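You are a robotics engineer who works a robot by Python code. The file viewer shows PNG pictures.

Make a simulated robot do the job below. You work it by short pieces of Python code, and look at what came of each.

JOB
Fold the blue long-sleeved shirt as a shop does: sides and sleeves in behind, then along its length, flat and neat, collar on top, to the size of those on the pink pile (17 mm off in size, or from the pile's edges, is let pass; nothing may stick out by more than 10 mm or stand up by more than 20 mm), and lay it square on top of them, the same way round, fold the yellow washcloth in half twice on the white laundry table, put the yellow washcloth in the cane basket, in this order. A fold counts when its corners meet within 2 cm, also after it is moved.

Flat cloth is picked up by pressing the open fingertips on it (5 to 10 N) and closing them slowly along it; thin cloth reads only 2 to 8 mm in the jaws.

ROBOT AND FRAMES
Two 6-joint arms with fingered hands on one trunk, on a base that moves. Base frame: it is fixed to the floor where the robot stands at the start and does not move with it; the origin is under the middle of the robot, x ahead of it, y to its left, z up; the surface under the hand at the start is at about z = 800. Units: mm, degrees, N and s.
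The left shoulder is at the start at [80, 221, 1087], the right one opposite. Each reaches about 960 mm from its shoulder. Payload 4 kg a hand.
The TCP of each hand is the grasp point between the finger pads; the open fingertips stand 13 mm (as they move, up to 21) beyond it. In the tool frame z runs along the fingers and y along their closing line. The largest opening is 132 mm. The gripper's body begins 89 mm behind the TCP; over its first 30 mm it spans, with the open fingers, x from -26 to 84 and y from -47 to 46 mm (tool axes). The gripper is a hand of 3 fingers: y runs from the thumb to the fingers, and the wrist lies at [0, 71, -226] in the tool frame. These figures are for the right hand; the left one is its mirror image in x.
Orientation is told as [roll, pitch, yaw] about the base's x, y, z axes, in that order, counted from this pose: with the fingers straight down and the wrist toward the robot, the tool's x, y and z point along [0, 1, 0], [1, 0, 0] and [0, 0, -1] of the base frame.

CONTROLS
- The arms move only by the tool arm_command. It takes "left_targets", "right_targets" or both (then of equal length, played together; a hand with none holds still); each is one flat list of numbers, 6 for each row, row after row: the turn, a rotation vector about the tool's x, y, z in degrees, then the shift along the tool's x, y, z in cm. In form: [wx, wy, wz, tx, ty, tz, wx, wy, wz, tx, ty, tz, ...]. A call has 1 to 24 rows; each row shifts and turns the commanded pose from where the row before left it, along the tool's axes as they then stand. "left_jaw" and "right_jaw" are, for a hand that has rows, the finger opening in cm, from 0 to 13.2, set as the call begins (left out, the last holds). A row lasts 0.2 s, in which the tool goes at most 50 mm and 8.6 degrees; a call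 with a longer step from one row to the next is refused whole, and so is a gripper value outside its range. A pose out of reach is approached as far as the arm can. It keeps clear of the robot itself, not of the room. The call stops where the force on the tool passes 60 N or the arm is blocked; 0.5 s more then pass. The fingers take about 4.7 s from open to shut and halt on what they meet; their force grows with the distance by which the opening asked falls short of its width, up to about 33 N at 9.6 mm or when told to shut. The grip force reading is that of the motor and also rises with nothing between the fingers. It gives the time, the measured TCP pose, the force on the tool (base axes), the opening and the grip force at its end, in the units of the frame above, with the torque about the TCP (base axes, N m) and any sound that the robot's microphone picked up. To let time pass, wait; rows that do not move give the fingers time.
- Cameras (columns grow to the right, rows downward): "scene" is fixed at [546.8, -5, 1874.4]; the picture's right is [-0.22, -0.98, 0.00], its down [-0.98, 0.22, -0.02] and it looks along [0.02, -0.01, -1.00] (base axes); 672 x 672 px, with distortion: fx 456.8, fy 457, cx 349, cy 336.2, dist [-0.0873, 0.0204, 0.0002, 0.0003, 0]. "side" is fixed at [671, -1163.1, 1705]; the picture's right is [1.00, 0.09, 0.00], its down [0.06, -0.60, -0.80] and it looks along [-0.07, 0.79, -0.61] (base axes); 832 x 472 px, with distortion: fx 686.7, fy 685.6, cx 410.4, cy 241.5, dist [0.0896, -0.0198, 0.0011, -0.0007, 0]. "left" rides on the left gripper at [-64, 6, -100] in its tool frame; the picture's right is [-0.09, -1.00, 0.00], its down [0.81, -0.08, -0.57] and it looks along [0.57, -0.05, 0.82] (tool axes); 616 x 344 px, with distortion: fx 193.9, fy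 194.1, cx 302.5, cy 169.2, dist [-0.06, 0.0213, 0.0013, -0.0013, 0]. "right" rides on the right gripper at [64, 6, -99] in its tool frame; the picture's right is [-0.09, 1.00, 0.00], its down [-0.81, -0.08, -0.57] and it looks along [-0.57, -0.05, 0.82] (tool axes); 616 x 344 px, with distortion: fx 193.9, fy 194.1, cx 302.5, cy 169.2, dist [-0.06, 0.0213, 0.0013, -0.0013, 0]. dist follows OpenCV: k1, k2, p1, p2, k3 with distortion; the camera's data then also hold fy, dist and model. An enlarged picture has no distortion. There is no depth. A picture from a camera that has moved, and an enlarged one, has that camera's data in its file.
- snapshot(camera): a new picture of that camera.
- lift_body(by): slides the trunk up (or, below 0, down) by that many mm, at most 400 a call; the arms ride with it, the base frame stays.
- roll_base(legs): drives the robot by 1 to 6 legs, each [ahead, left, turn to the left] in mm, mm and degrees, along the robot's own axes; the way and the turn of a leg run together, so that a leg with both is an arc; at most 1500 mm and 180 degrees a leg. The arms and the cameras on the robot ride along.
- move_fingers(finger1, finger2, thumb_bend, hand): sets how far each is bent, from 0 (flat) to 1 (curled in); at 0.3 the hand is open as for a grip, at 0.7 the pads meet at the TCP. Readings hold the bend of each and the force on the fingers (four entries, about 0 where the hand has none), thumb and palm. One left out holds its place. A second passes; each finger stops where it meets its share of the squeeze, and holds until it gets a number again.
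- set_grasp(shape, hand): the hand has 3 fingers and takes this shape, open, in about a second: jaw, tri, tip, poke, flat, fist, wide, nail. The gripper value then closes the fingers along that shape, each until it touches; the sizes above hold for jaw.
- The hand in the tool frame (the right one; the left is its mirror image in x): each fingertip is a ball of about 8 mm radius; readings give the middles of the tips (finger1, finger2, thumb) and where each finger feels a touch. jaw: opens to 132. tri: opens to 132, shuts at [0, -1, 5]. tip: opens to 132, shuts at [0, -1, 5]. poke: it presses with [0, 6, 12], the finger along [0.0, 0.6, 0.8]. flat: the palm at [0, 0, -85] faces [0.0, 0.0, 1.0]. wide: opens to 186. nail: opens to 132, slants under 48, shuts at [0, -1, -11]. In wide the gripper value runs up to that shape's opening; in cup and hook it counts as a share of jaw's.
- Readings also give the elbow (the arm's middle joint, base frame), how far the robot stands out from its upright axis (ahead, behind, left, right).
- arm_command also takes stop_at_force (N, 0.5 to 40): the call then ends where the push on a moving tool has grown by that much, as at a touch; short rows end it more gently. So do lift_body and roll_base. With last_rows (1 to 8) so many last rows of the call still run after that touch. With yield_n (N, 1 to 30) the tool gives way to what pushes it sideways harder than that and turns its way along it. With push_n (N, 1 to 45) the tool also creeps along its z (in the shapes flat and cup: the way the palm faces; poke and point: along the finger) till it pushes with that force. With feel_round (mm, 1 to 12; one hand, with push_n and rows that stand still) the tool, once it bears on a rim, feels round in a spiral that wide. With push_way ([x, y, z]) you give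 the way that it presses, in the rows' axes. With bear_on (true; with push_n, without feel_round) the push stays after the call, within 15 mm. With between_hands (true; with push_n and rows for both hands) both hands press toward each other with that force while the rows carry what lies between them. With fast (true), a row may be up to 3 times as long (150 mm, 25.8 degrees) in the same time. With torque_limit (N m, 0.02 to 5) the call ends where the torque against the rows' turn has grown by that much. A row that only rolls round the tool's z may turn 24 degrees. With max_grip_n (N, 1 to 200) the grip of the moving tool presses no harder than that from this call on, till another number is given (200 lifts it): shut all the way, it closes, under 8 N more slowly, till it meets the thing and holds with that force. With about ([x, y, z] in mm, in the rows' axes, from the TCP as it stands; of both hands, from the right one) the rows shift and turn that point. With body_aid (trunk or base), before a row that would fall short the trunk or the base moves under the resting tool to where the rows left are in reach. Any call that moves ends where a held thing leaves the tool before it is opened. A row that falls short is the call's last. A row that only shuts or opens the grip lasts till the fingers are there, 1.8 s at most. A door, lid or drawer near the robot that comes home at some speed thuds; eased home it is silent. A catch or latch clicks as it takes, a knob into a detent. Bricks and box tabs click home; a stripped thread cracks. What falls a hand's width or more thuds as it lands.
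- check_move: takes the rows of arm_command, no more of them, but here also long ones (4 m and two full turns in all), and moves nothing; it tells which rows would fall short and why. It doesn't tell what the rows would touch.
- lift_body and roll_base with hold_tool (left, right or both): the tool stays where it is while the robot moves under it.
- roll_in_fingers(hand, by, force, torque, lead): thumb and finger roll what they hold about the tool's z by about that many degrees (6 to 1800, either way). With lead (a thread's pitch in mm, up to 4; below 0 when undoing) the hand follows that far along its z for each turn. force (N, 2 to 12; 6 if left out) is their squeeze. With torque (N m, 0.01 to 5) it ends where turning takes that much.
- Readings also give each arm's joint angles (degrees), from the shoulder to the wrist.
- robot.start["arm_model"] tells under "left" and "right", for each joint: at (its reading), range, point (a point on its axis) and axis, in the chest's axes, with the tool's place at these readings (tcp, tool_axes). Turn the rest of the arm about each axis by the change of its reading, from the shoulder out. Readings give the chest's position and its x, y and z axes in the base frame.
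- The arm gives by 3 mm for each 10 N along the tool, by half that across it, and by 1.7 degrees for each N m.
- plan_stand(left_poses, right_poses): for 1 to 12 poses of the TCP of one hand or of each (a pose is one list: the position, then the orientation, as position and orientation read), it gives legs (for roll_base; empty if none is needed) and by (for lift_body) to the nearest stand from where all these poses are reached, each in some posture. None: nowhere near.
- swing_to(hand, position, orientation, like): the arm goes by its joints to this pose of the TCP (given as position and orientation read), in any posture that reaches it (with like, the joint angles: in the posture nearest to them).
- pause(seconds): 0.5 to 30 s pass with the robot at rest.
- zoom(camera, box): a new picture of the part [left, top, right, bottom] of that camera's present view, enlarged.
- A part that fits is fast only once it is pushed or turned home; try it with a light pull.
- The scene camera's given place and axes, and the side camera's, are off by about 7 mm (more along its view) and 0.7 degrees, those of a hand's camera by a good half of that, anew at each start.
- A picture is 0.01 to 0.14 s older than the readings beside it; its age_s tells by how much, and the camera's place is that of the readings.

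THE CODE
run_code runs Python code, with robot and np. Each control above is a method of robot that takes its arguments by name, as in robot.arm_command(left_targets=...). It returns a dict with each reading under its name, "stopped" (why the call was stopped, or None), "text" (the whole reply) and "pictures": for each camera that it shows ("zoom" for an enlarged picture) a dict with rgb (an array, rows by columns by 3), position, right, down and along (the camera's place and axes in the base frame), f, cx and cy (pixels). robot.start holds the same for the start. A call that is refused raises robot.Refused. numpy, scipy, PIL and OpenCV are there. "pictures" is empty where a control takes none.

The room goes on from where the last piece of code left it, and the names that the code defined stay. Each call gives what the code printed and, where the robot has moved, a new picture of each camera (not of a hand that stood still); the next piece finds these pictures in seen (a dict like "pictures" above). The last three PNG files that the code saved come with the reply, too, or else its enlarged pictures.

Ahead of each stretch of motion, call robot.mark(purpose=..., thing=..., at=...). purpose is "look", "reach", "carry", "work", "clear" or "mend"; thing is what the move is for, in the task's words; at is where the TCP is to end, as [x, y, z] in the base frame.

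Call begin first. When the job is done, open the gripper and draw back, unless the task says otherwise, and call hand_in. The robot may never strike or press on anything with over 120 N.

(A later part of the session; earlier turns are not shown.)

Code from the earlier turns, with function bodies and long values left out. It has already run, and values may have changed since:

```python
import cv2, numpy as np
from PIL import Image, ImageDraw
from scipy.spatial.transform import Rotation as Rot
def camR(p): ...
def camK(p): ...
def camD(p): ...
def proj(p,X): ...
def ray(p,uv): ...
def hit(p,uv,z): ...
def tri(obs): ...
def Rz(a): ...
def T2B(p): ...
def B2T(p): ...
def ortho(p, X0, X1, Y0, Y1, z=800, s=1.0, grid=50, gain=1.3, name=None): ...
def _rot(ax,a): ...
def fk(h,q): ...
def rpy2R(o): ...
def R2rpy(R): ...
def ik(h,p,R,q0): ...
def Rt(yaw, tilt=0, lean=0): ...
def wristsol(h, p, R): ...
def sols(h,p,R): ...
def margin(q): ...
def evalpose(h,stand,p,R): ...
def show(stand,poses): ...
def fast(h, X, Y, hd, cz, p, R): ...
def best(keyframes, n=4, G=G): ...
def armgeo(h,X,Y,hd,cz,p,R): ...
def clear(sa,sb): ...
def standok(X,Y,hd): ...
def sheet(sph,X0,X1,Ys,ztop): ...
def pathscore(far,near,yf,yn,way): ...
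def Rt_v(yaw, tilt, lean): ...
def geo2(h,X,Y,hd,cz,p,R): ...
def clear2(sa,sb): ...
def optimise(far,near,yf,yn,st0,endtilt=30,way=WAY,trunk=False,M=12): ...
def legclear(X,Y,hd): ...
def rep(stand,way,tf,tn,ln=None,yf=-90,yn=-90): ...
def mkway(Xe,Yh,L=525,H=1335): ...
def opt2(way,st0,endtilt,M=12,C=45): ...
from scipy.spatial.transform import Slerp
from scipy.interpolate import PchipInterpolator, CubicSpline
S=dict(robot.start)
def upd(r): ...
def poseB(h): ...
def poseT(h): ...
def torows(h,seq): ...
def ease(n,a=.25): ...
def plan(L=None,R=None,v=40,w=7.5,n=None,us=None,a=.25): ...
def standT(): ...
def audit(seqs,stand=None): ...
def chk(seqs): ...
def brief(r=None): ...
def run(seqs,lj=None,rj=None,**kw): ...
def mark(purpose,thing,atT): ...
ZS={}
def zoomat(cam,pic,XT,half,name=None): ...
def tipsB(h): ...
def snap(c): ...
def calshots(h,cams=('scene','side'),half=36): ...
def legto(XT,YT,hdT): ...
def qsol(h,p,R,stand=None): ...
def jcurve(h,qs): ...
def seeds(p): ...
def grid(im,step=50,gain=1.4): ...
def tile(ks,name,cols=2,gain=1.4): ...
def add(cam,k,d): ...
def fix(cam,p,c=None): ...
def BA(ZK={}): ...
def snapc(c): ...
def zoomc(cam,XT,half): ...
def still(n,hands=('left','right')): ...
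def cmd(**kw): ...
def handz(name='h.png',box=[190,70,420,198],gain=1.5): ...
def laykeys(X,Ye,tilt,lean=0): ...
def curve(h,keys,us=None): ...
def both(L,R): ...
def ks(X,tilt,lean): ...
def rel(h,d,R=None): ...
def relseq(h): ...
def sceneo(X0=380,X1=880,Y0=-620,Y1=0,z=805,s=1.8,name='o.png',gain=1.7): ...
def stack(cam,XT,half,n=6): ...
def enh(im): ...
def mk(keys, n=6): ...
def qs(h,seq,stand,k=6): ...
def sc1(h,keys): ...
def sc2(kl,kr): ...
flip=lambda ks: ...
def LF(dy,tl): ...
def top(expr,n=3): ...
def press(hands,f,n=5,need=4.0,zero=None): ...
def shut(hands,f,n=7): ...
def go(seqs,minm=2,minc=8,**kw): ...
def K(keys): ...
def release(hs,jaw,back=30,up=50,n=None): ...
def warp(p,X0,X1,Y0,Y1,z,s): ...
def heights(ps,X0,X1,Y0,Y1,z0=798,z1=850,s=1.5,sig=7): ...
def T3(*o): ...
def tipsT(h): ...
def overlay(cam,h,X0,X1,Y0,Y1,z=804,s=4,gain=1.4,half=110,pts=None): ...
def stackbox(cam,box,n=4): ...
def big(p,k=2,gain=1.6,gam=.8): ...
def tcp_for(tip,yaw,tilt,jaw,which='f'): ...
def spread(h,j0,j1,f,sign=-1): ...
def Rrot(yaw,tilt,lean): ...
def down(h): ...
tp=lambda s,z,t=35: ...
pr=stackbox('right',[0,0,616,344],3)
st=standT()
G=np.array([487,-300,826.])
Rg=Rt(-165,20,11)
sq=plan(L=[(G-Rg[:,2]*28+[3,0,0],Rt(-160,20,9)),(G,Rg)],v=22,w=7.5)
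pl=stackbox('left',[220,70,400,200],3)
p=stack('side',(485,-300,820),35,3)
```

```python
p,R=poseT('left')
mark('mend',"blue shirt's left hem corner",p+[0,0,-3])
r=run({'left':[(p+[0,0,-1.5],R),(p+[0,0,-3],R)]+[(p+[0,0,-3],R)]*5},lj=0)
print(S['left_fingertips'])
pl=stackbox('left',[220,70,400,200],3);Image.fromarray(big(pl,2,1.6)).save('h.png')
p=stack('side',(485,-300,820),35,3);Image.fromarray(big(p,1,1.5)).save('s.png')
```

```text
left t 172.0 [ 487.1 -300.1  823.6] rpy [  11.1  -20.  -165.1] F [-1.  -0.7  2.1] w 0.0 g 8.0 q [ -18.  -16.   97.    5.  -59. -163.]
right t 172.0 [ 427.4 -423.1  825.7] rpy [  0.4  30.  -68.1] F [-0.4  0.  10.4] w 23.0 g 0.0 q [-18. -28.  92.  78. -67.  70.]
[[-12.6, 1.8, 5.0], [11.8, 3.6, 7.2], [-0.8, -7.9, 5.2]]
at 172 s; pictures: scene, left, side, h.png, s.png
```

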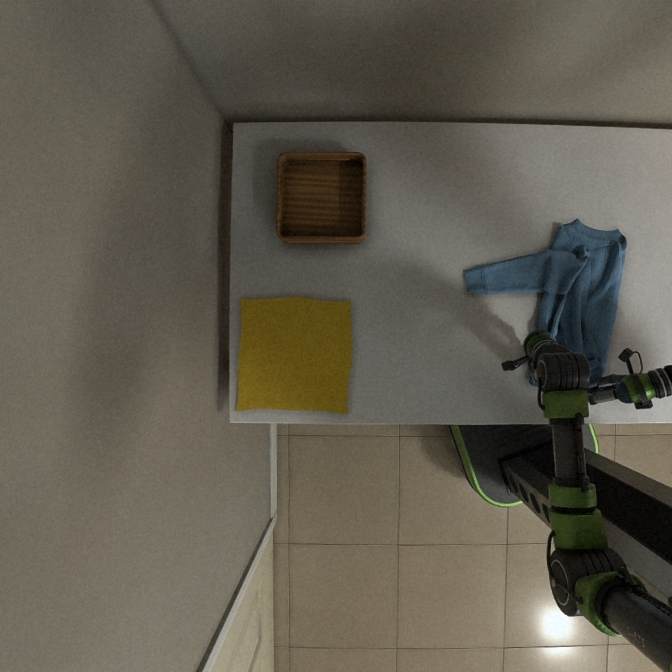

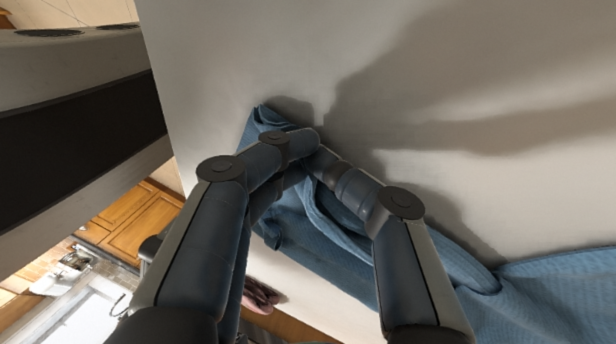

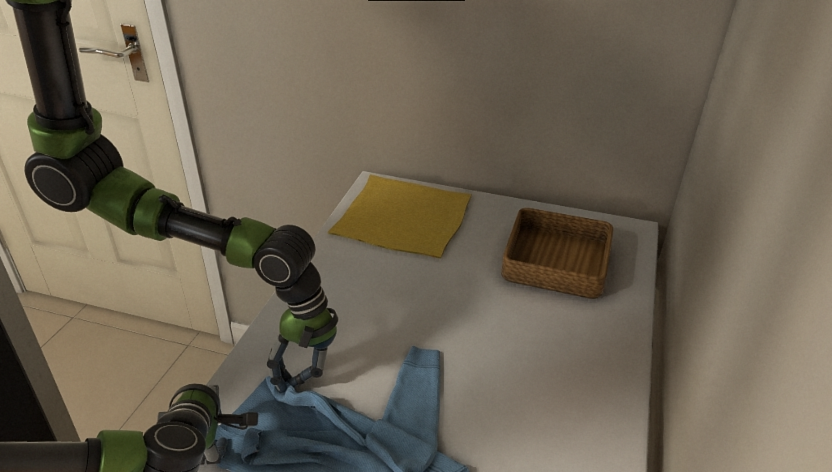

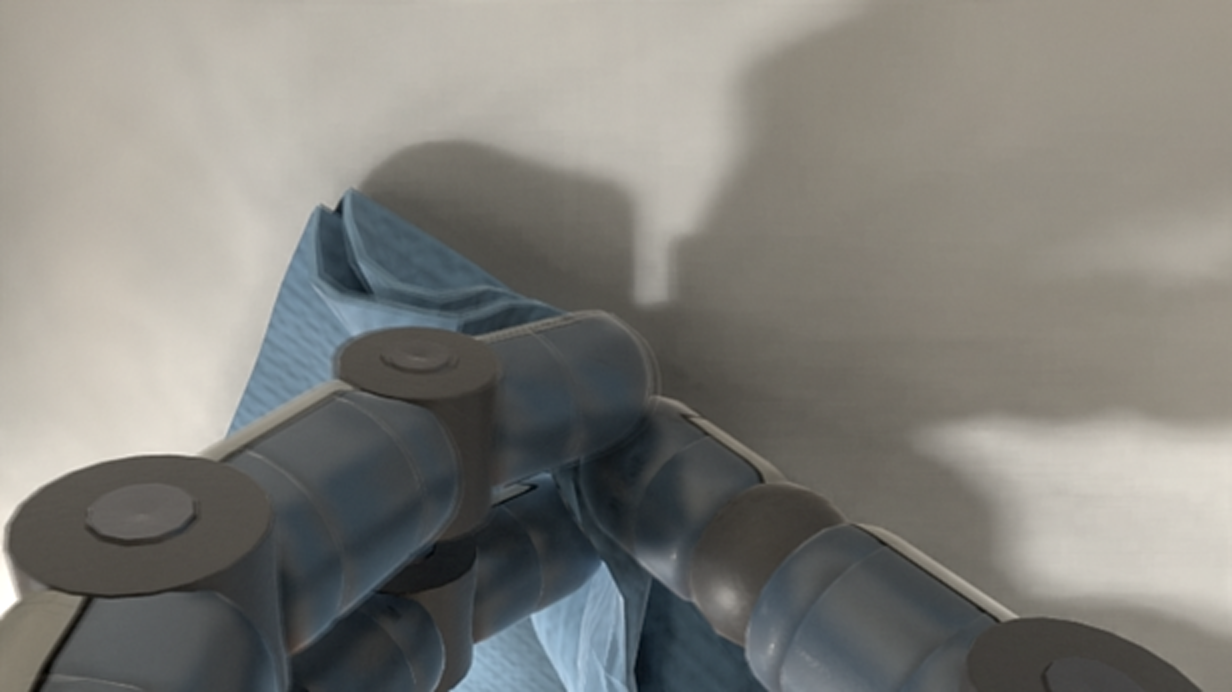

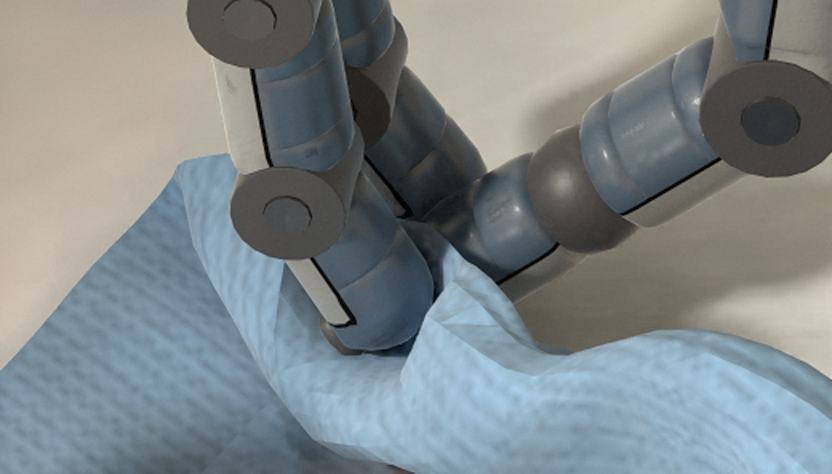

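```python
st=standT()
for yaw,tl in((-100,0),(-100,-10),(-100,-20),(-100,-30)):
    audit({'left':[(np.array([457,-322,822.]),Rt(yaw,tl))]})
E=np.array([462,-272,848.])
mark('mend',"blue shirt's left hem corner",E)
sq=plan(L=[([478,-288,845],Rt(-140,18,7)),(E,Rt(-102,12,0))],v=14,w=6)
qs('left',sq['left'],standT(),4)
r=go(sq)
pl=stackbox('left',[170,40,450,240],3);Image.fromarray(big(pl,2,1.6)).save('h.png')
p=stack('side',(520,-300,820),60,3);Image.fromarray(big(p,1,1.5)).save('s.png')
sceneo(370,880,-600,-80,z=808,s=1.6,name='o.png');
```

```text
rows 1 left m21(wrist@0) clr 44
rows 1 left m14(wrist@0) clr 15
rows 1 left m7(wrist@0) clr -14
rows 1 left m1(wrist@0) clr -43
    [-18, -16, 97, 4, -59, -162]    [-19, -19, 103, -8, -62, -140]    [-23, -21, 105, -21, -71, -112]    [-27, -21, 105, -28, -82, -93]
rows 14 left m33(wrist@13) clr 97
left t 175.4 [ 462.  -271.9  847.6] rpy [  -0.4  -12.4 -102.1] F [0.3 0.2 1.3] w 0.0 g 7.7 q [-26. -20. 105. -28. -83. -93.]
right t 175.4 [ 427.4 -423.1  825.8] rpy [  0.4  30.  -68.1] F [-0.4  0.5 10.7] w 23.0 g 0.2 q [-18. -28.  92.  78. -67.  70.]
at 175 s; pictures: scene, left, side, h.png, s.png, o.png
```

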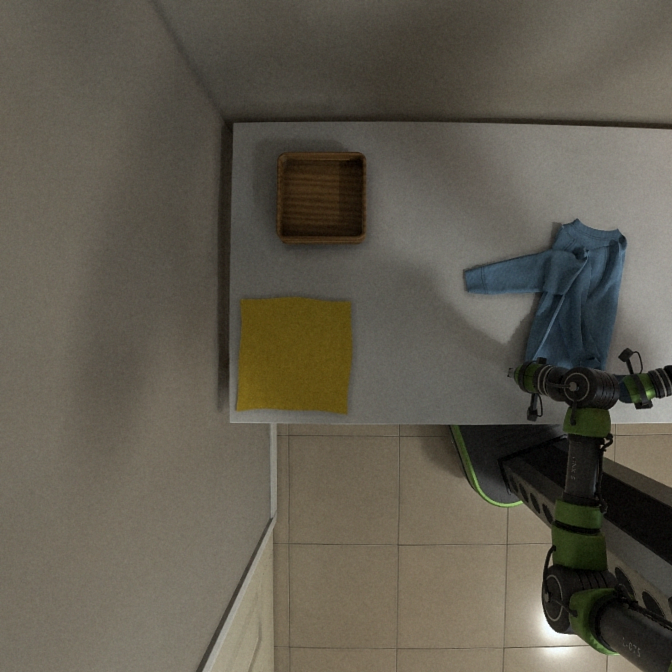

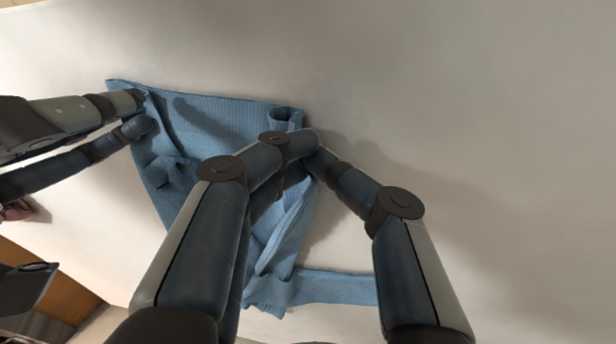

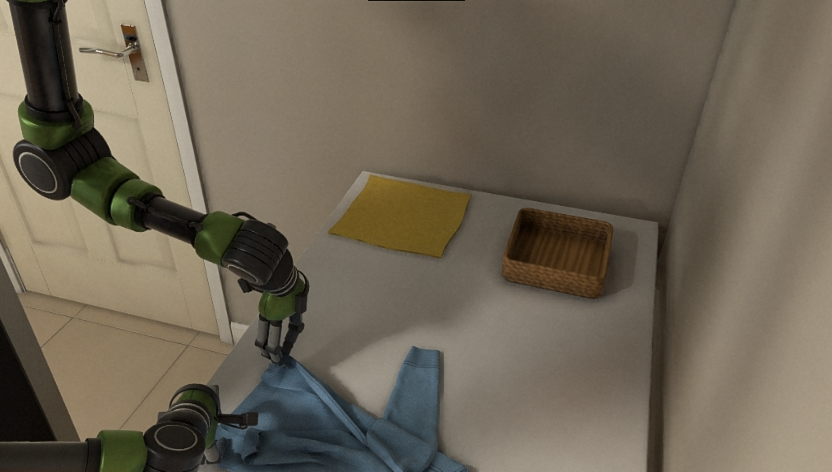

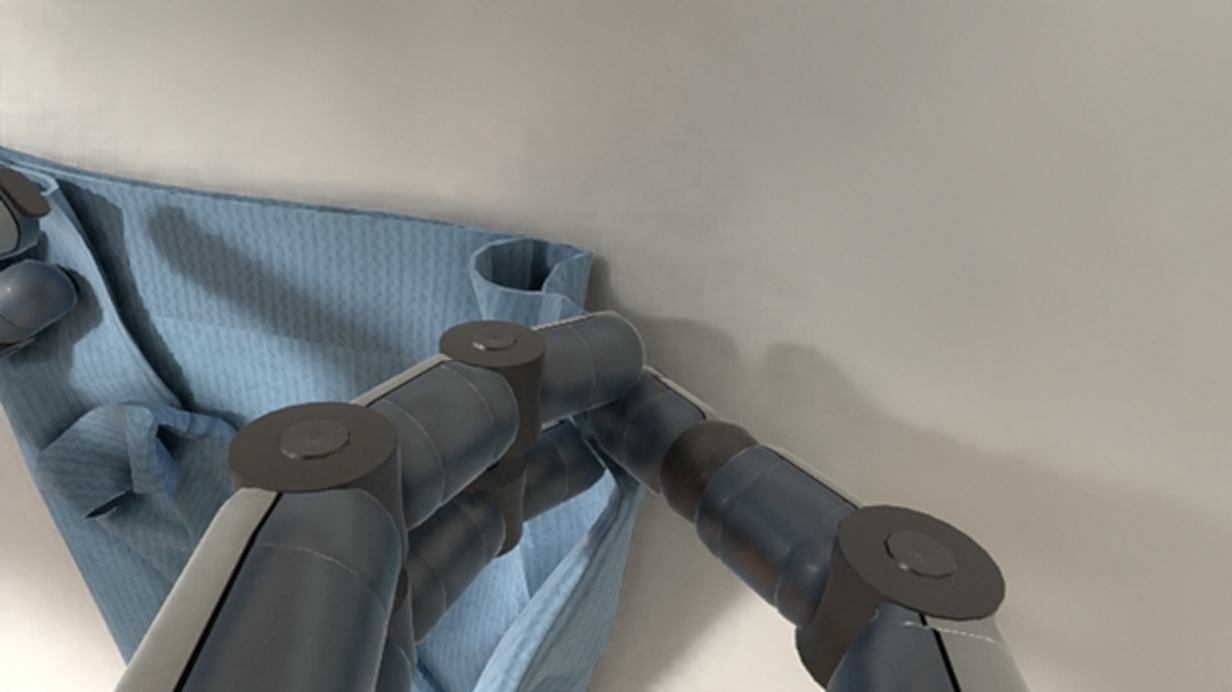

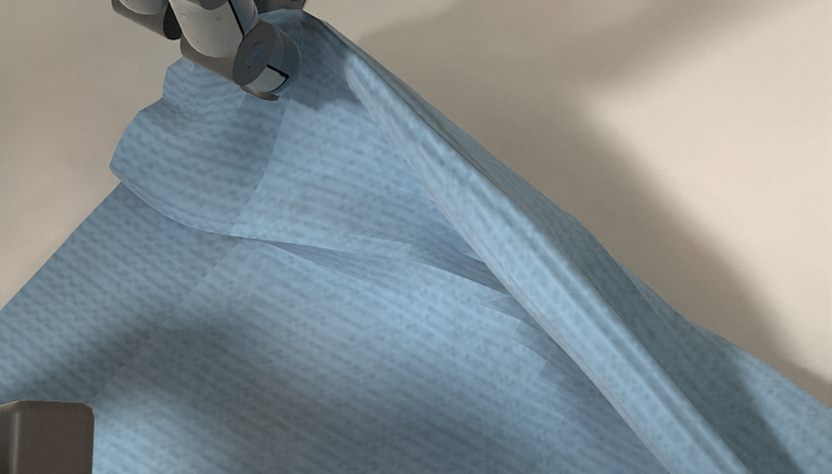

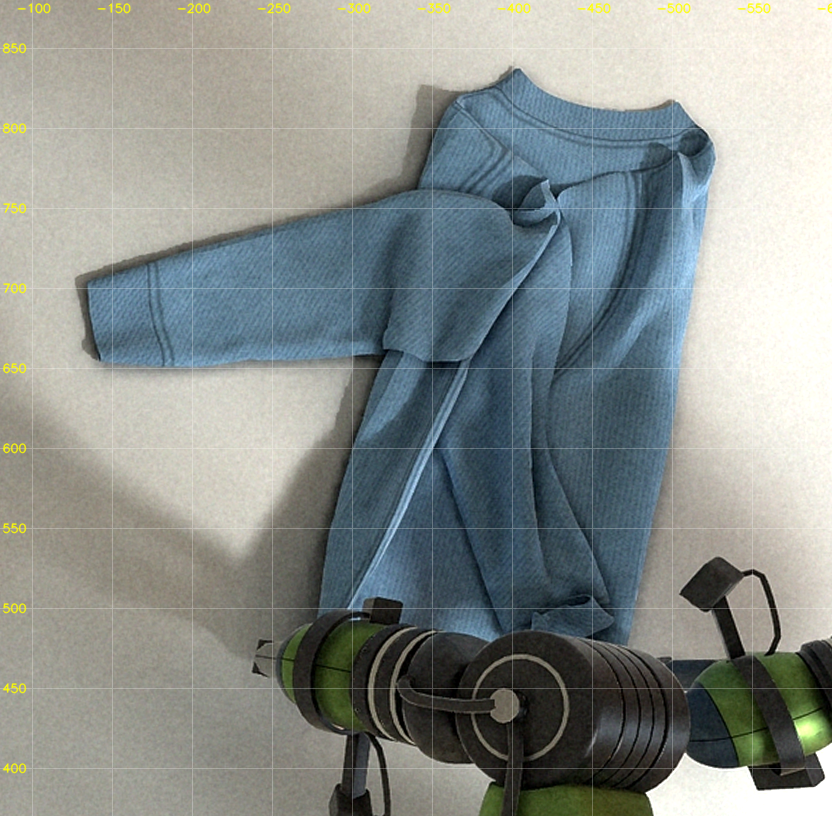

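```python
def HP(p,uvs,z,k=1): return B2T(hit(p,np.array(uvs,float)/k,z)).round(1)
print(HP(pl,[(592,252),(480,232),(0,148),(200,192)],804,2))
print(HP(pl,[(592,252),(472,262)],815,2))
print(HP(pl,[(640,490),(620,590),(590,690)],808,2))
pp=stackbox('left',[240,80,330,150],4);Image.fromarray(big(pp,2,1.6)).save('h.png')
print(T3((pl,(472/2,262/2)),(p,(112,170))))
```

```text
[[ 443.3 -277.2  804. ]
 [ 437.4 -302.8  804. ]
 [ 409.4 -426.6  804. ]
 [ 423.7 -373.1  804. ]]
[[ 440.4 -274.5  815. ]
 [ 441.1 -301.4  815. ]]
[[ 505.8 -270.1  808. ]
 [ 543.2 -278.7  808. ]
 [ 592.  -293.5  808. ]]
(array([ 439.8, -301.6,  815.9]), np.float64(1.2))
at 175 s; pictures: h.png
```

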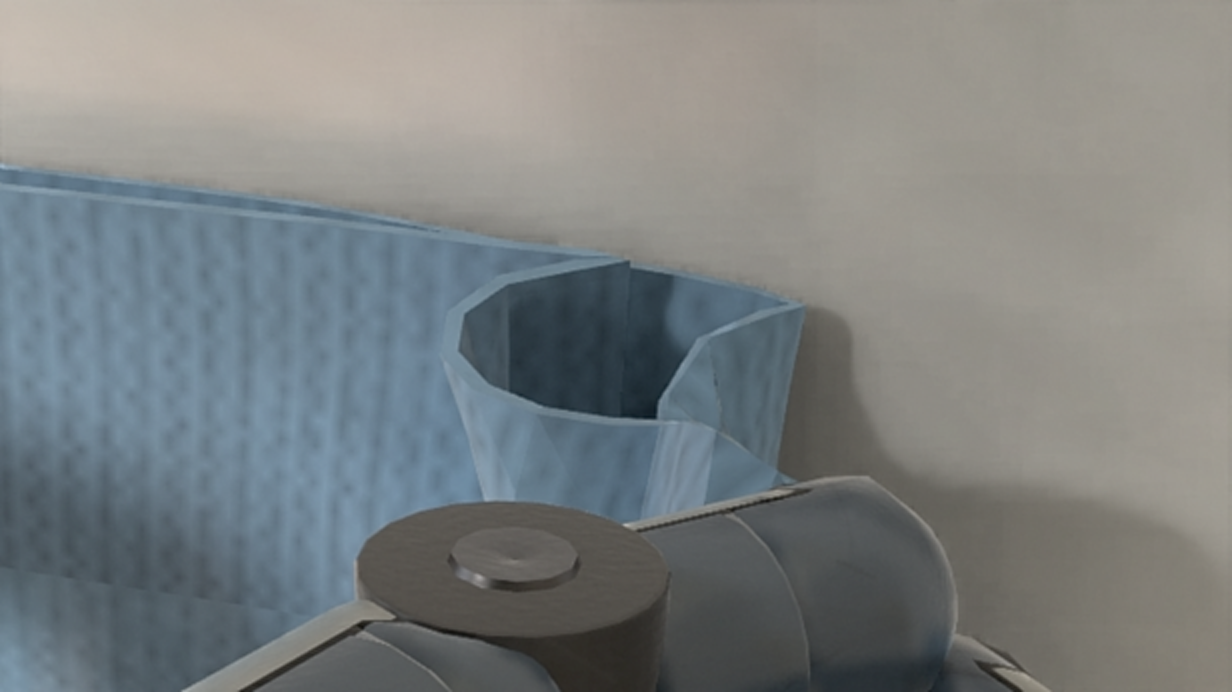

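```python
E=np.array([454,-317,821.])
mark('mend',"blue shirt's left hem corner",E)
sq=plan(L=[([459,-292,847],Rt(-102,4)),([456,-309,836],Rt(-101,-4)),(E,Rt(-101,-9))],v=12,w=5)
r=go(sq)
pl=stackbox('left',[200,70,400,200],3);Image.fromarray(big(pl,2,1.6)).save('h.png')
p=stack('side',(520,-300,820),60,3);Image.fromarray(big(p,1,1.5)).save('s.png')
sceneo(370,880,-600,-80,z=808,s=1.6,name='o.png');
print(list(ZS.keys()))
```

```text
rows 7 left m16(wrist@6) clr 22
left t 177.3 [ 453.7 -317.   821. ] rpy [   0.2    9.3 -100.9] F [0.1 0.2 2.7] w 0.0 g 7.9 q [-56. -15.  92. -44. -99. -63.]
right t 177.3 [ 427.4 -423.1  825.8] rpy [  0.4  30.  -68.1] F [-0.1 -0.1  9.9] w 23.0 g 0.0 q [-18. -28.  92.  78. -67.  70.]
['pile0', 'sc_body', 'sc_cloth', 'sc_basket', 'r0_hem', 'pile1', 'sc_body2', 'l0', 'l0_pose', 'l0z', 'r2', 'r2_pose', 'r2_straw', 'r2_hem', 'r2_pile', 'r3', 'l3', 'r3_pose', 'r3z', 'l3_pose', 'l3z', 'l3_straw', 'l3_cloth', 'side_straw', 'side_cloth', 'pile2', 'cl', 'cs']
at 177 s; pictures: scene, left, side, h.png, s.png, o.png
```

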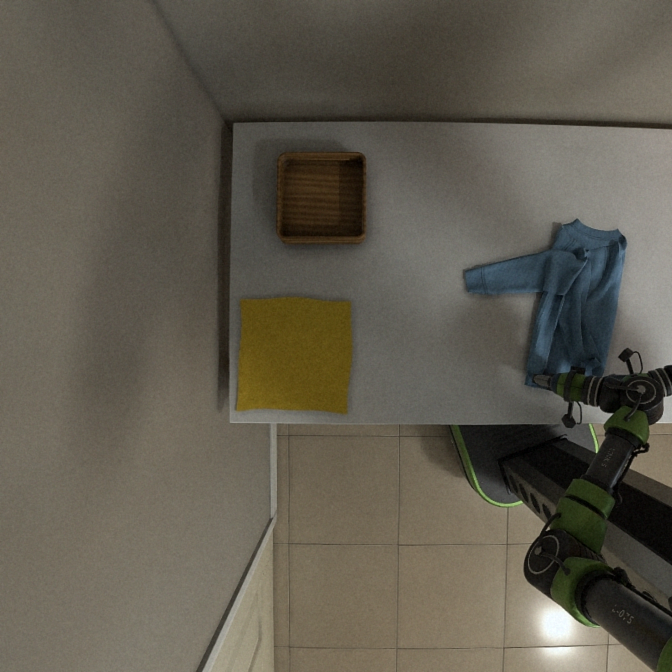

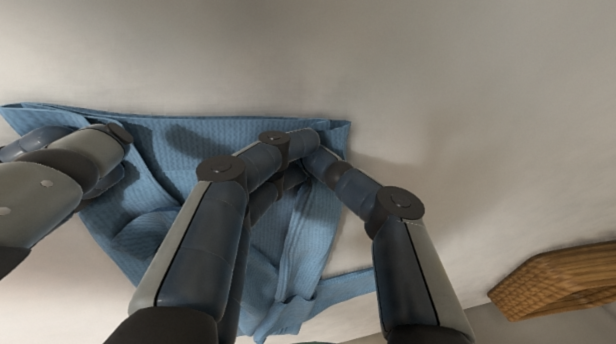

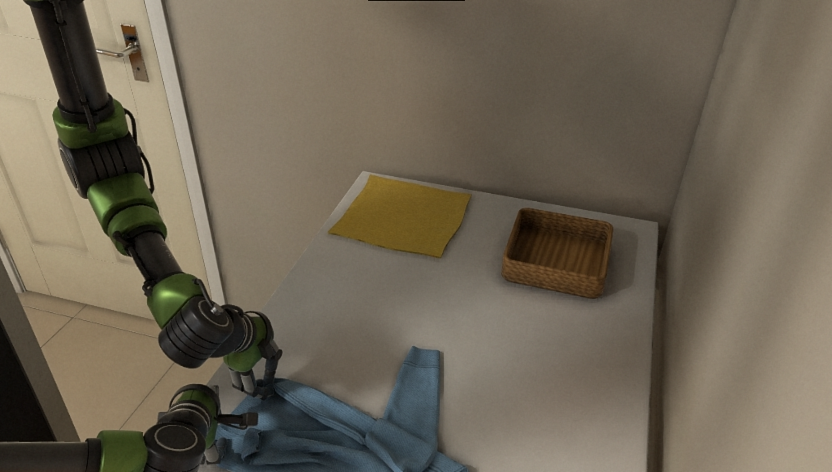

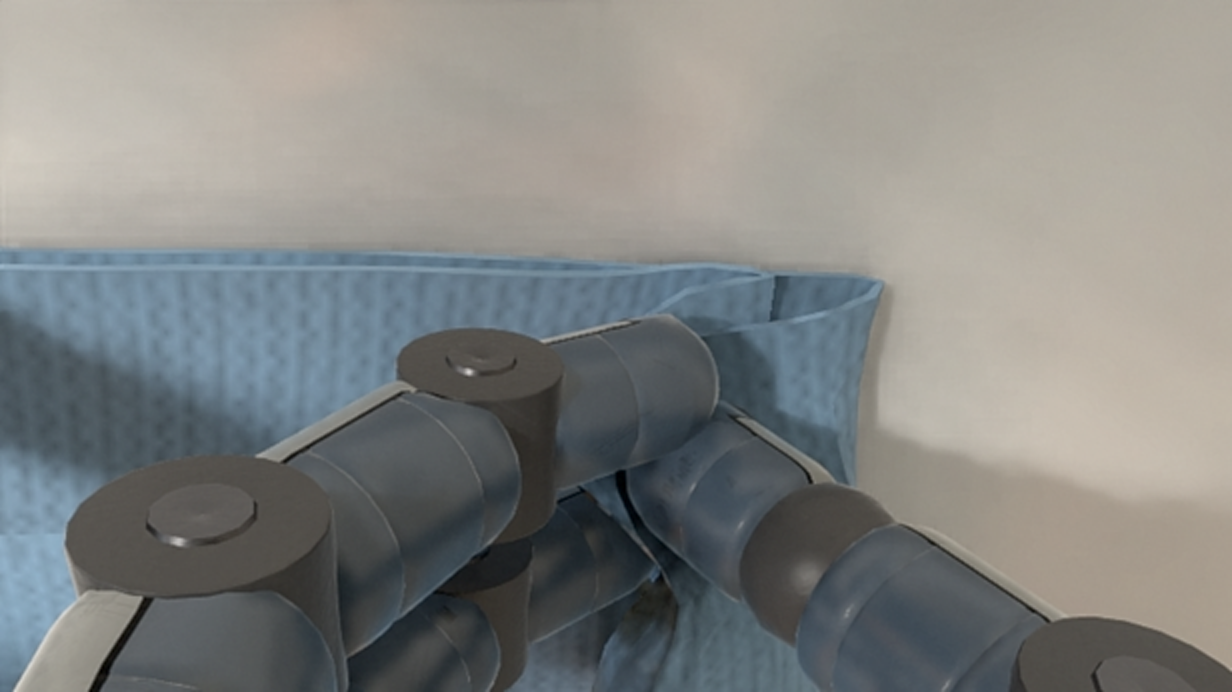

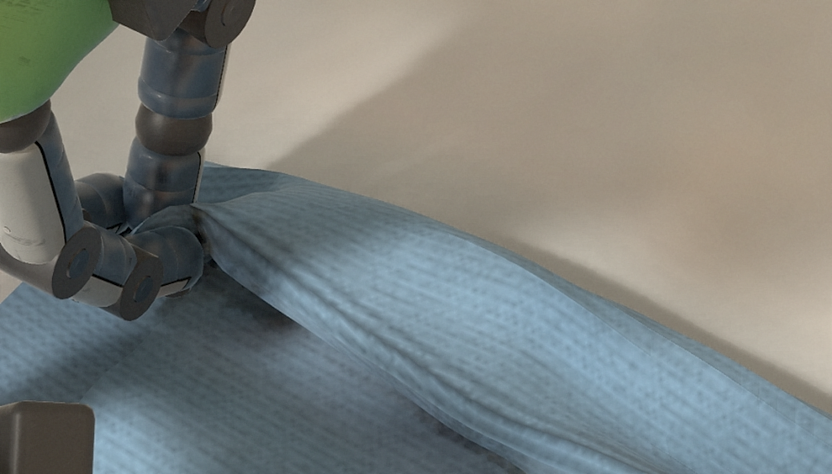

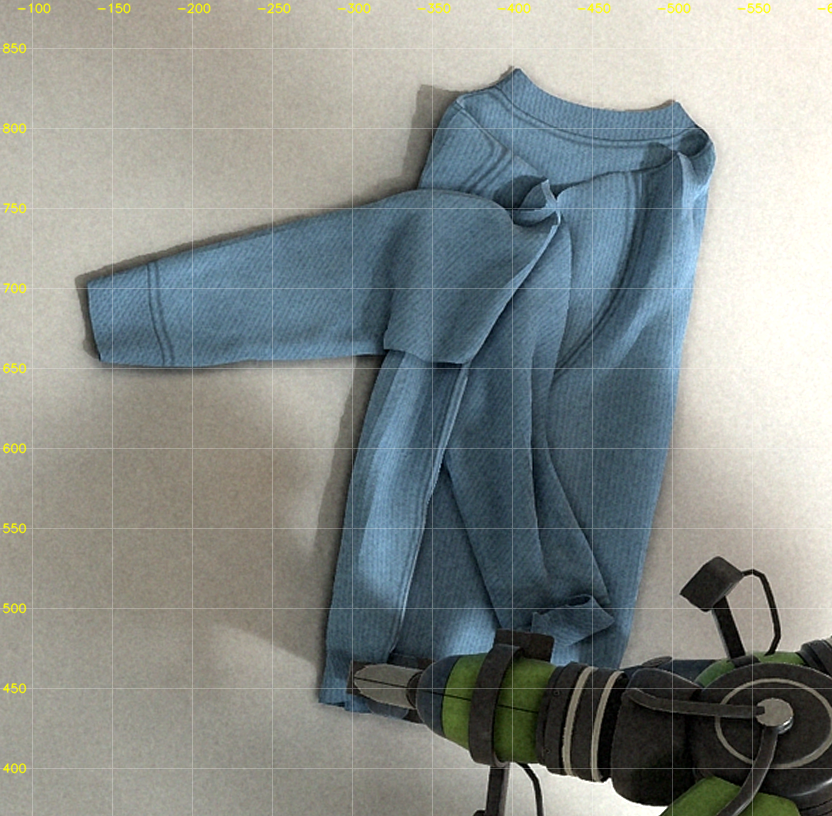

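```python
for k in('sc_body','sc_body2'): print(k,ZS[k]['rgb'].shape)
p0=fix('scene',robot.start['pictures']['scene'])
ortho(p0,330,1000,-760,150,z=803,s=1.3,gain=1.8,name='o.png')
p=stack('scene',(720,-400,820),28,6);ortho(p,620,840,-540,-300,z=825,s=4,grid=20,gain=1.8,name='o2.png')
ps=stack('side',(720,-380,820),60,5);Image.fromarray(big(ps,1,1.5)).save('s.png')
```

```text
sc_body (672, 672, 3)
sc_body2 (672, 672, 3)
at 177 s; pictures: o.png, o2.png, s.png
```

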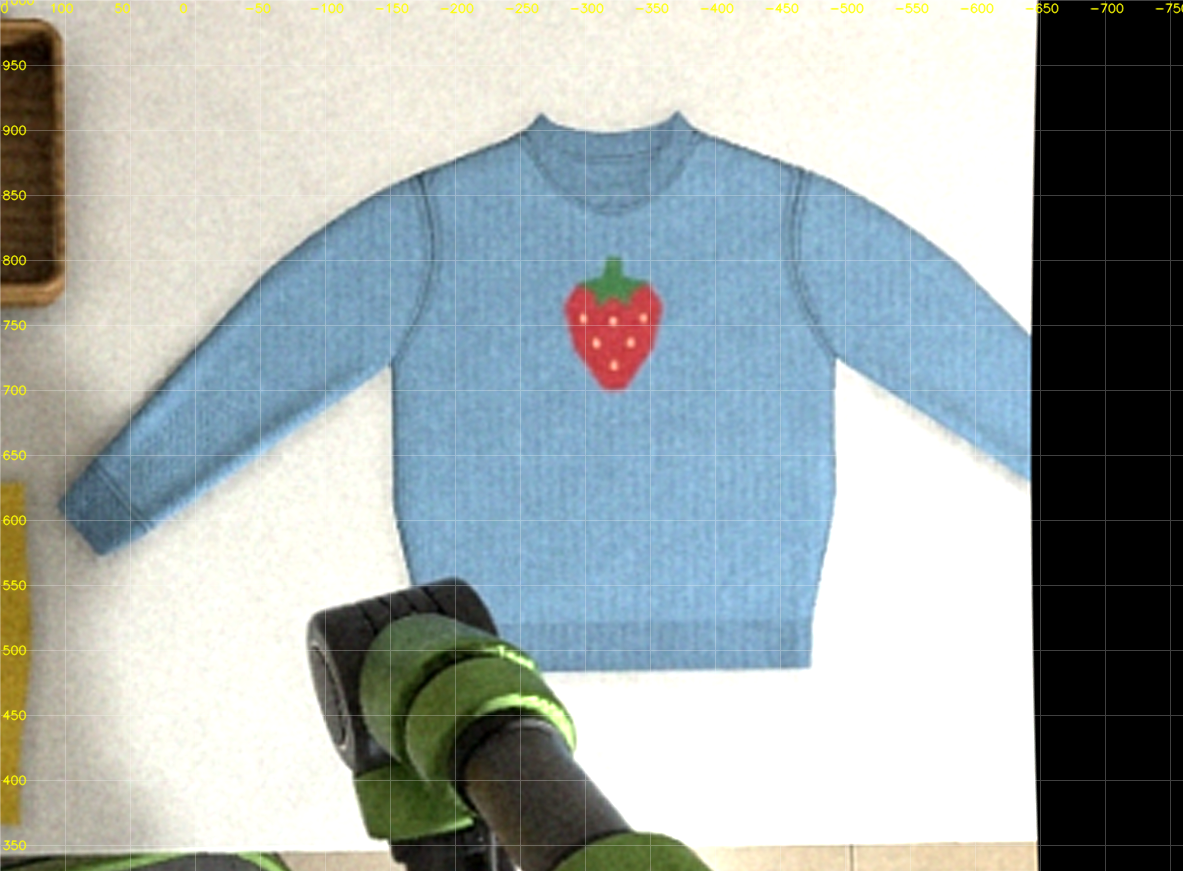

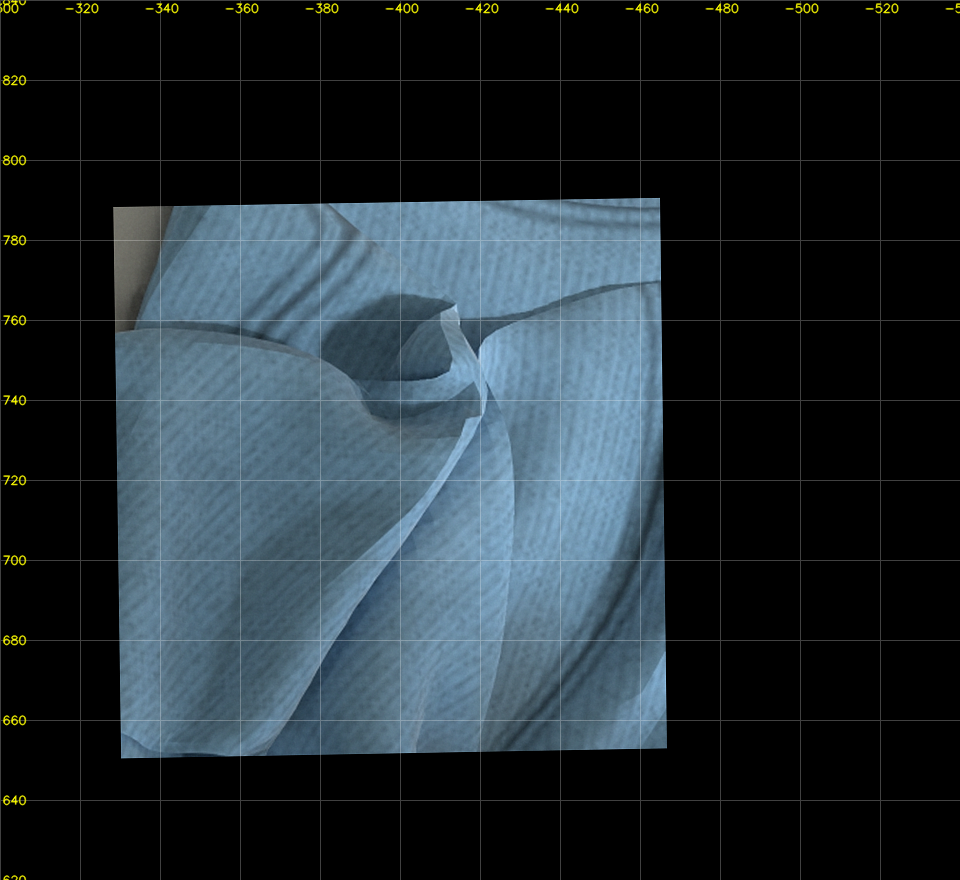

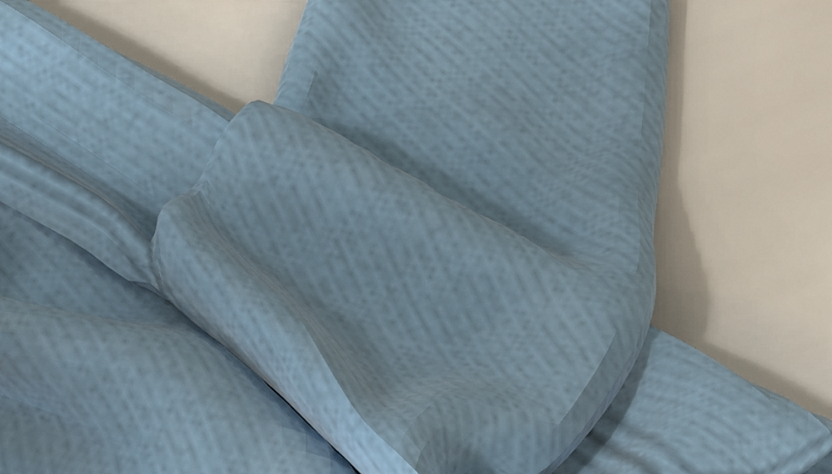

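```python
st=standT();print(st)
p=stack('scene',(682,-160,804),14,4);ortho(p,630,740,-220,-110,z=804,s=6,grid=10,gain=1.6,name='o.png')
for h,pp_,y,t in[('left',(686,-171,816),-82.5,0),('left',(680,-340,1010),-105,0),('left',(600,-440,1000),-140,-5),('left',(510,-480,900),-160,-10),('left',(461,-422,830),-170,-20),('left',(461,-422,830),-170,-35),
                 ('left',(795,-385,818),169,0),('right',(770,-500,818),169,0),('right',(560,-660,950),-130,0),('right',(640,-640,950),-160,0),('left',(440,-315,840),169,-35),('right',(415,-430,840),169,-35)]:
    r=evalpose(h,st,pp_,Rt(y,t));print(h,pp_,y,t,None if r is None else [q.round().astype(int).tolist() for m,q,_ in r])
```

```text
(np.float64(220.45104436144558), np.float64(-501.0994083412472), np.float64(20.28806325533924), np.float64(1518.1))
left (686, -171, 816) -82.5 0 [[-17, 20, 53, -41, -80, -75], [-17, 20, 53, 139, 80, 105]]
left (680, -340, 1010) -105 0 [[-38, 14, 94, -42, -105, -100], [-38, 14, 94, 138, 105, 80]]
left (600, -440, 1000) -140 -5 [[-57, 2, 106, -44, -94, -113], [-57, 2, 106, 136, 94, 67]]
left (510, -480, 900) -160 -10 [[-73, -10, 101, -49, -77, -102], [-73, -10, 101, 131, 77, 78]]
left (461, -422, 830) -170 -20 [[-81, -22, 95, -65, -65, -83], [-81, -22, 95, 115, 65, 97]]
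left (461, -422, 830) -170 -35 [[-93, -21, 85, -80, -77, -67], [-93, -21, 85, 100, 77, 113]]
left (795, -385, 818) 169 0 [[-32, 30, 37, -1, -27, -179], [-32, 30, 37, 179, 27, 1]]
right (770, -500, 818) 169 0 [[-10, 2, 77, -33, -52, -124], [-10, 2, 77, 147, 52, 56]]
right (560, -660, 950) -130 0 [[33, -37, 130, 36, -75, 113], [33, -37, 130, -144, 75, -67]]
right (640, -640, 950) -160 0 [[15, -28, 125, 11, -59, 162], [15, -28, 125, -169, 59, -18]]
left (440, -315, 840) 169 -35 [[-38, -41, 96, -162, -21, -15], [-38, -41, 96, 18, 21, 165]]
right (415, -430, 840) 169 -35 [[-96, -4, 73, -60, -117, -57], [-96, -4, 73, 120, 117, 123]]
at 177 s; pictures: o.png
```

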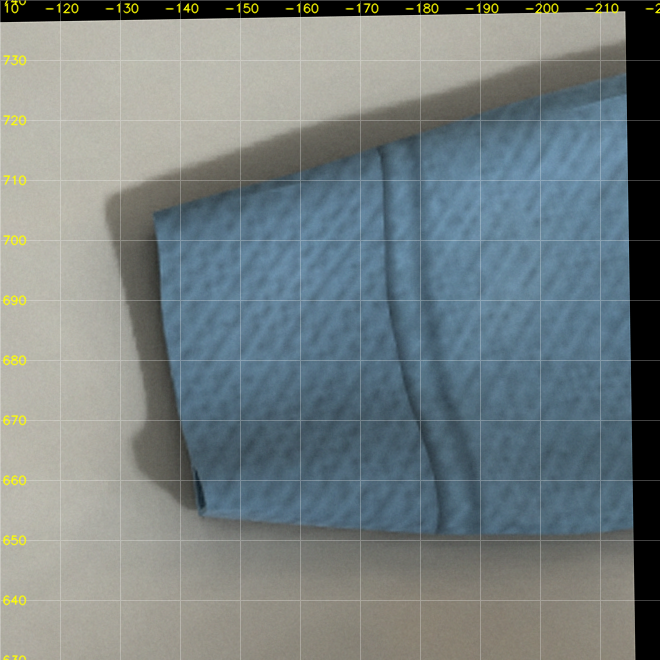

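```python
st=standT()
pL,RL=poseT('left');pR,RR=poseT('right')
inw=np.array([np.cos(np.radians(-101)),np.sin(np.radians(-101)),0])
relL=[(pL+inw*a+[0,0,z],Rt(-101,t)) for a,z,t in[(2,0,-9),(6,0,-8),(11,1,-7),(16,2,-5),(20,4,-3),(23,9,-1),(24,18,0),(22,31,1)]]
relR=[(pR+[x,y,z],Rt(yw,t)) for x,y,z,yw,t in[(0,0,3,-68,-30),(0,-1,9,-68,-30),(0,-5,18,-68,-29),(0,-13,28,-67,-27),(1,-26,39,-64,-24),(3,-43,50,-59,-21),(6,-62,60,-53,-18),(11,-82,69,-47,-15)]]
audit({'left':relL,'right':relR})
GC=np.array([684.3,-172.5,817.]);RC=Rt(-82.5,0)
def curve_from(p,R,keys,us=None):
    Ps=np.array([p]+[k[0] for k in keys],float);Rs=Rot.from_matrix(np.array([R]+[k[1] for k in keys]))
    d=np.maximum(np.linalg.norm(np.diff(Ps,axis=0),axis=1),4*np.degrees((Rs[:-1].inv()*Rs[1:]).magnitude()))+1e-3
    u=np.r_[0,np.cumsum(d)]/d.sum() if us is None else np.r_[0,us]
    u[-1]=1.;f=PchipInterpolator(u,Ps);sl=Slerp(u,Rs)
    return lambda t:list(zip(f(t),sl(np.clip(t,0,1)).as_matrix()))
def easeout(n,a=.4,v0=.7):
    t=(np.arange(n)+.5)/n;v=np.minimum(np.minimum(v0+t*3,1),(1-t)/a+.03);s=np.cumsum(v);return s/s[-1]
n=15
sL=relL+curve_from(*relL[-1],K([([500,-300,885],-97,3),([660,-185,868],-85,2),(GC+[0,0,4],-82.5,0)]))(easeout(n))
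sR=relR+curve_from(*relR[-1],K([([500,-600,925],-10,-5),([580,-670,940],35,0)]))(easeout(n,.3,1))
sq={'left':sL,'right':sR}
audit(sq);qs('left',sL,st,4);qs('right',sR,st,4)
def stepmax(sq):
    for h,s in sq.items():
        r=np.array(torows(h,s)).reshape(-1,6);print(h,'max step',(np.linalg.norm(r[:,3:],axis=1).max()*10).round(1),np.linalg.norm(r[:,:3],axis=1).max().round(1))
stepmax(sq)
```

```text
rows 8 left m16(wrist@0) right m17(wrist@7) clr 7
rows 23 left m16(wrist@0) right m-25(wrist@17) clr 7
    [-56, -15, 92, -44, -99, -64]    [-55, -16, 95, -39, -98, -65]    [-48, -17, 104, -37, -99, -74]    [-30, -7, 99, -37, -95, -86]    [-19, 7, 81, -38, -90, -87]    [-17, 17, 60, -40, -83, -79]
    [-18, -27, 92, 78, -67, 70]    [-16, -31, 104, 67, -74, 79]    [-4, -30, 114, 50, -106, 70]    [3, -25, 117, 31, -129, 45]    [7, -20, 117, 4, -139, 5]    [9, -17, 116, -19, -136, -30]
left max step 30.4 2.0
right max step 22.5 6.7
at 177 s; pictures: none, as the robot has not moved
```

```python
def FKT(h,q,st=None):
    X,Y,hd,cz=st or standT();p,R,_=fk(h,np.array(q,float));return Rz(hd)@p+[X,Y,cz],Rz(hd)@R
def jcurve_from(h,p1,R1,qs_,st=None,end=None):
    st=st or standT();q0=qsol(h,p1,R1,st);Q=np.array([q0]+list(qs_),float)
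    d=np.abs(np.diff(Q,axis=0)).max(1);f=PchipInterpolator(np.r_[0,np.cumsum(d)]/d.sum(),Q)
    return lambda ts:[FKT(h,f(t),st) for t in ts]
relL=[(pL+inw*a+[0,0,z],Rt(-101,t)) for a,z,t in[(2,0,-8.5),(6,0,-7),(11,1,-5),(16,2,-3),(20,4,-1),(23,9,1),(24,18,2),(22,31,3)]]
relR=[(pR+[x,y,z],Rt(yw,t)) for x,y,z,yw,t in[(0,0,3,-68,-30),(0,-2,8,-68,-31),(0,-8,16,-68,-32),(0,-19,25,-67,-32),(1,-35,35,-65,-31),(3,-54,45,-61,-29),(6,-74,55,-56,-26),(11,-94,64,-51,-22)]]
audit({'left':relL,'right':relR})
print(qsol('right',*relR[-1]).round())
qP=[8,-24,108,10,-90,-25];print(FKT('right',qP)[0].round(),R2rpy(FKT('right',qP)[1]).round())
n=15
sL=relL+curve_from(*relL[-1],K([([500,-300,885],-97,3),([660,-185,868],-85,2),(GC+[0,0,4],-82.5,0)]))(easeout(n))
sR=relR+jcurve_from('right',*relR[-1],[qP])(easeout(n,.3,1))
sq={'left':sL,'right':sR}
audit(sq);qs('right',sR,st,4);stepmax(sq);print([s[0].round().tolist() for s in sR[7::2]])
```

```text
rows 8 left m16(wrist@0) right m11(wrist@7) clr 20
[   4.  -31.  109.   57. -104.   69.]
[ 627. -548.  872.] [ 15. -38.  27.]
rows 23 left m16(wrist@0) right m11(wrist@7) clr 20
    [-18, -27, 92, 78, -67, 70]    [-5, -31, 100, 72, -83, 70]    [4, -30, 109, 54, -103, 61]    [6, -28, 109, 39, -99, 32]    [7, -26, 108, 24, -94, 3]    [8, -24, 108, 12, -91, -21]
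left max step 30.4 2.0
right max step 22.6 8.0
[[438.0, -517.0, 890.0], [479.0, -522.0, 875.0], [517.0, -527.0, 868.0], [552.0, -532.0, 865.0], [581.0, -536.0, 866.0], [604.0, -540.0, 869.0], [620.0, -544.0, 871.0], [626.0, -547.0, 872.0]]
at 177 s; pictures: none, as the robot has not moved
```

```python
qP=[19,-22,116,12,-88,-22];print(FKT('right',qP)[0].round(),R2rpy(FKT('right',qP)[1]).round())
sR=relR+jcurve_from('right',*relR[-1],[qP])(easeout(n,.3,1))
sq={'left':sL,'right':sR};stepmax(sq)
mark('clear',"blue shirt's left hem corner",relL[-1][0])
r=go({'left':relL,'right':relR},lj=37)
if not r.get('stopped'):
    mark('reach',"cuff of the blue shirt's second sleeve",GC)
    r=go({'left':sL[8:],'right':sR[8:]})
sceneo(370,880,-600,-80,z=808,s=1.6,name='o.png')
pl=stackbox('left',[170,60,450,240],3);Image.fromarray(big(pl,2,1.5)).save('h.png')
p=stack('side',(520,-320,820),70,3);Image.fromarray(big(p,1,1.5)).save('s.png');print(tipsT('left').round(1))
```

```text
[ 714. -595.  947.] [ 14. -49.  14.]
left max step 30.4 2.0
right max step 28.2 8.0
rows 8 left m16(wrist@0) right m11(wrist@7) clr 20
left t 180.1 [ 450.3 -338.6  852. ] rpy [  -0.2   -3.  -100.9] F [ 0.7 -0.   1.1] w 37.1 g 0.0 q [-51. -18. 103. -35. -98. -71.]
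right t 180.1 [ 438.5 -517.6  885.4] rpy [ -0.4  22.4 -50.9] F [1.1 0.7 0.4] w 23.0 g 0.2 q [   4.  -30.  108.   57. -104.   68.]
rows 15 left m17(wrist@1) right m12(wrist@0) clr 97
left t 183.5 [ 675.6 -176.6  845.2] rpy [  0.1  -1.  -83.8] F [0.4 1.2 1.5] w 37.1 g 0.2 q [-17.  14.  66. -39. -85. -82.]
right t 183.5 [ 691.9 -579.4  933.4] rpy [ 24.2 -42.3  -2.9] F [-1.3 -1.8 -2. ] w 23.0 g 0.0 q [ 17. -24. 116.  18. -90. -10.]
[[ 666.5 -204.   840.6]
 [ 690.2 -201.2  841.5]
 [ 671.7 -148.8  840.2]]
at 184 s; pictures: scene, right, left, side, o.png, h.png, s.png
```

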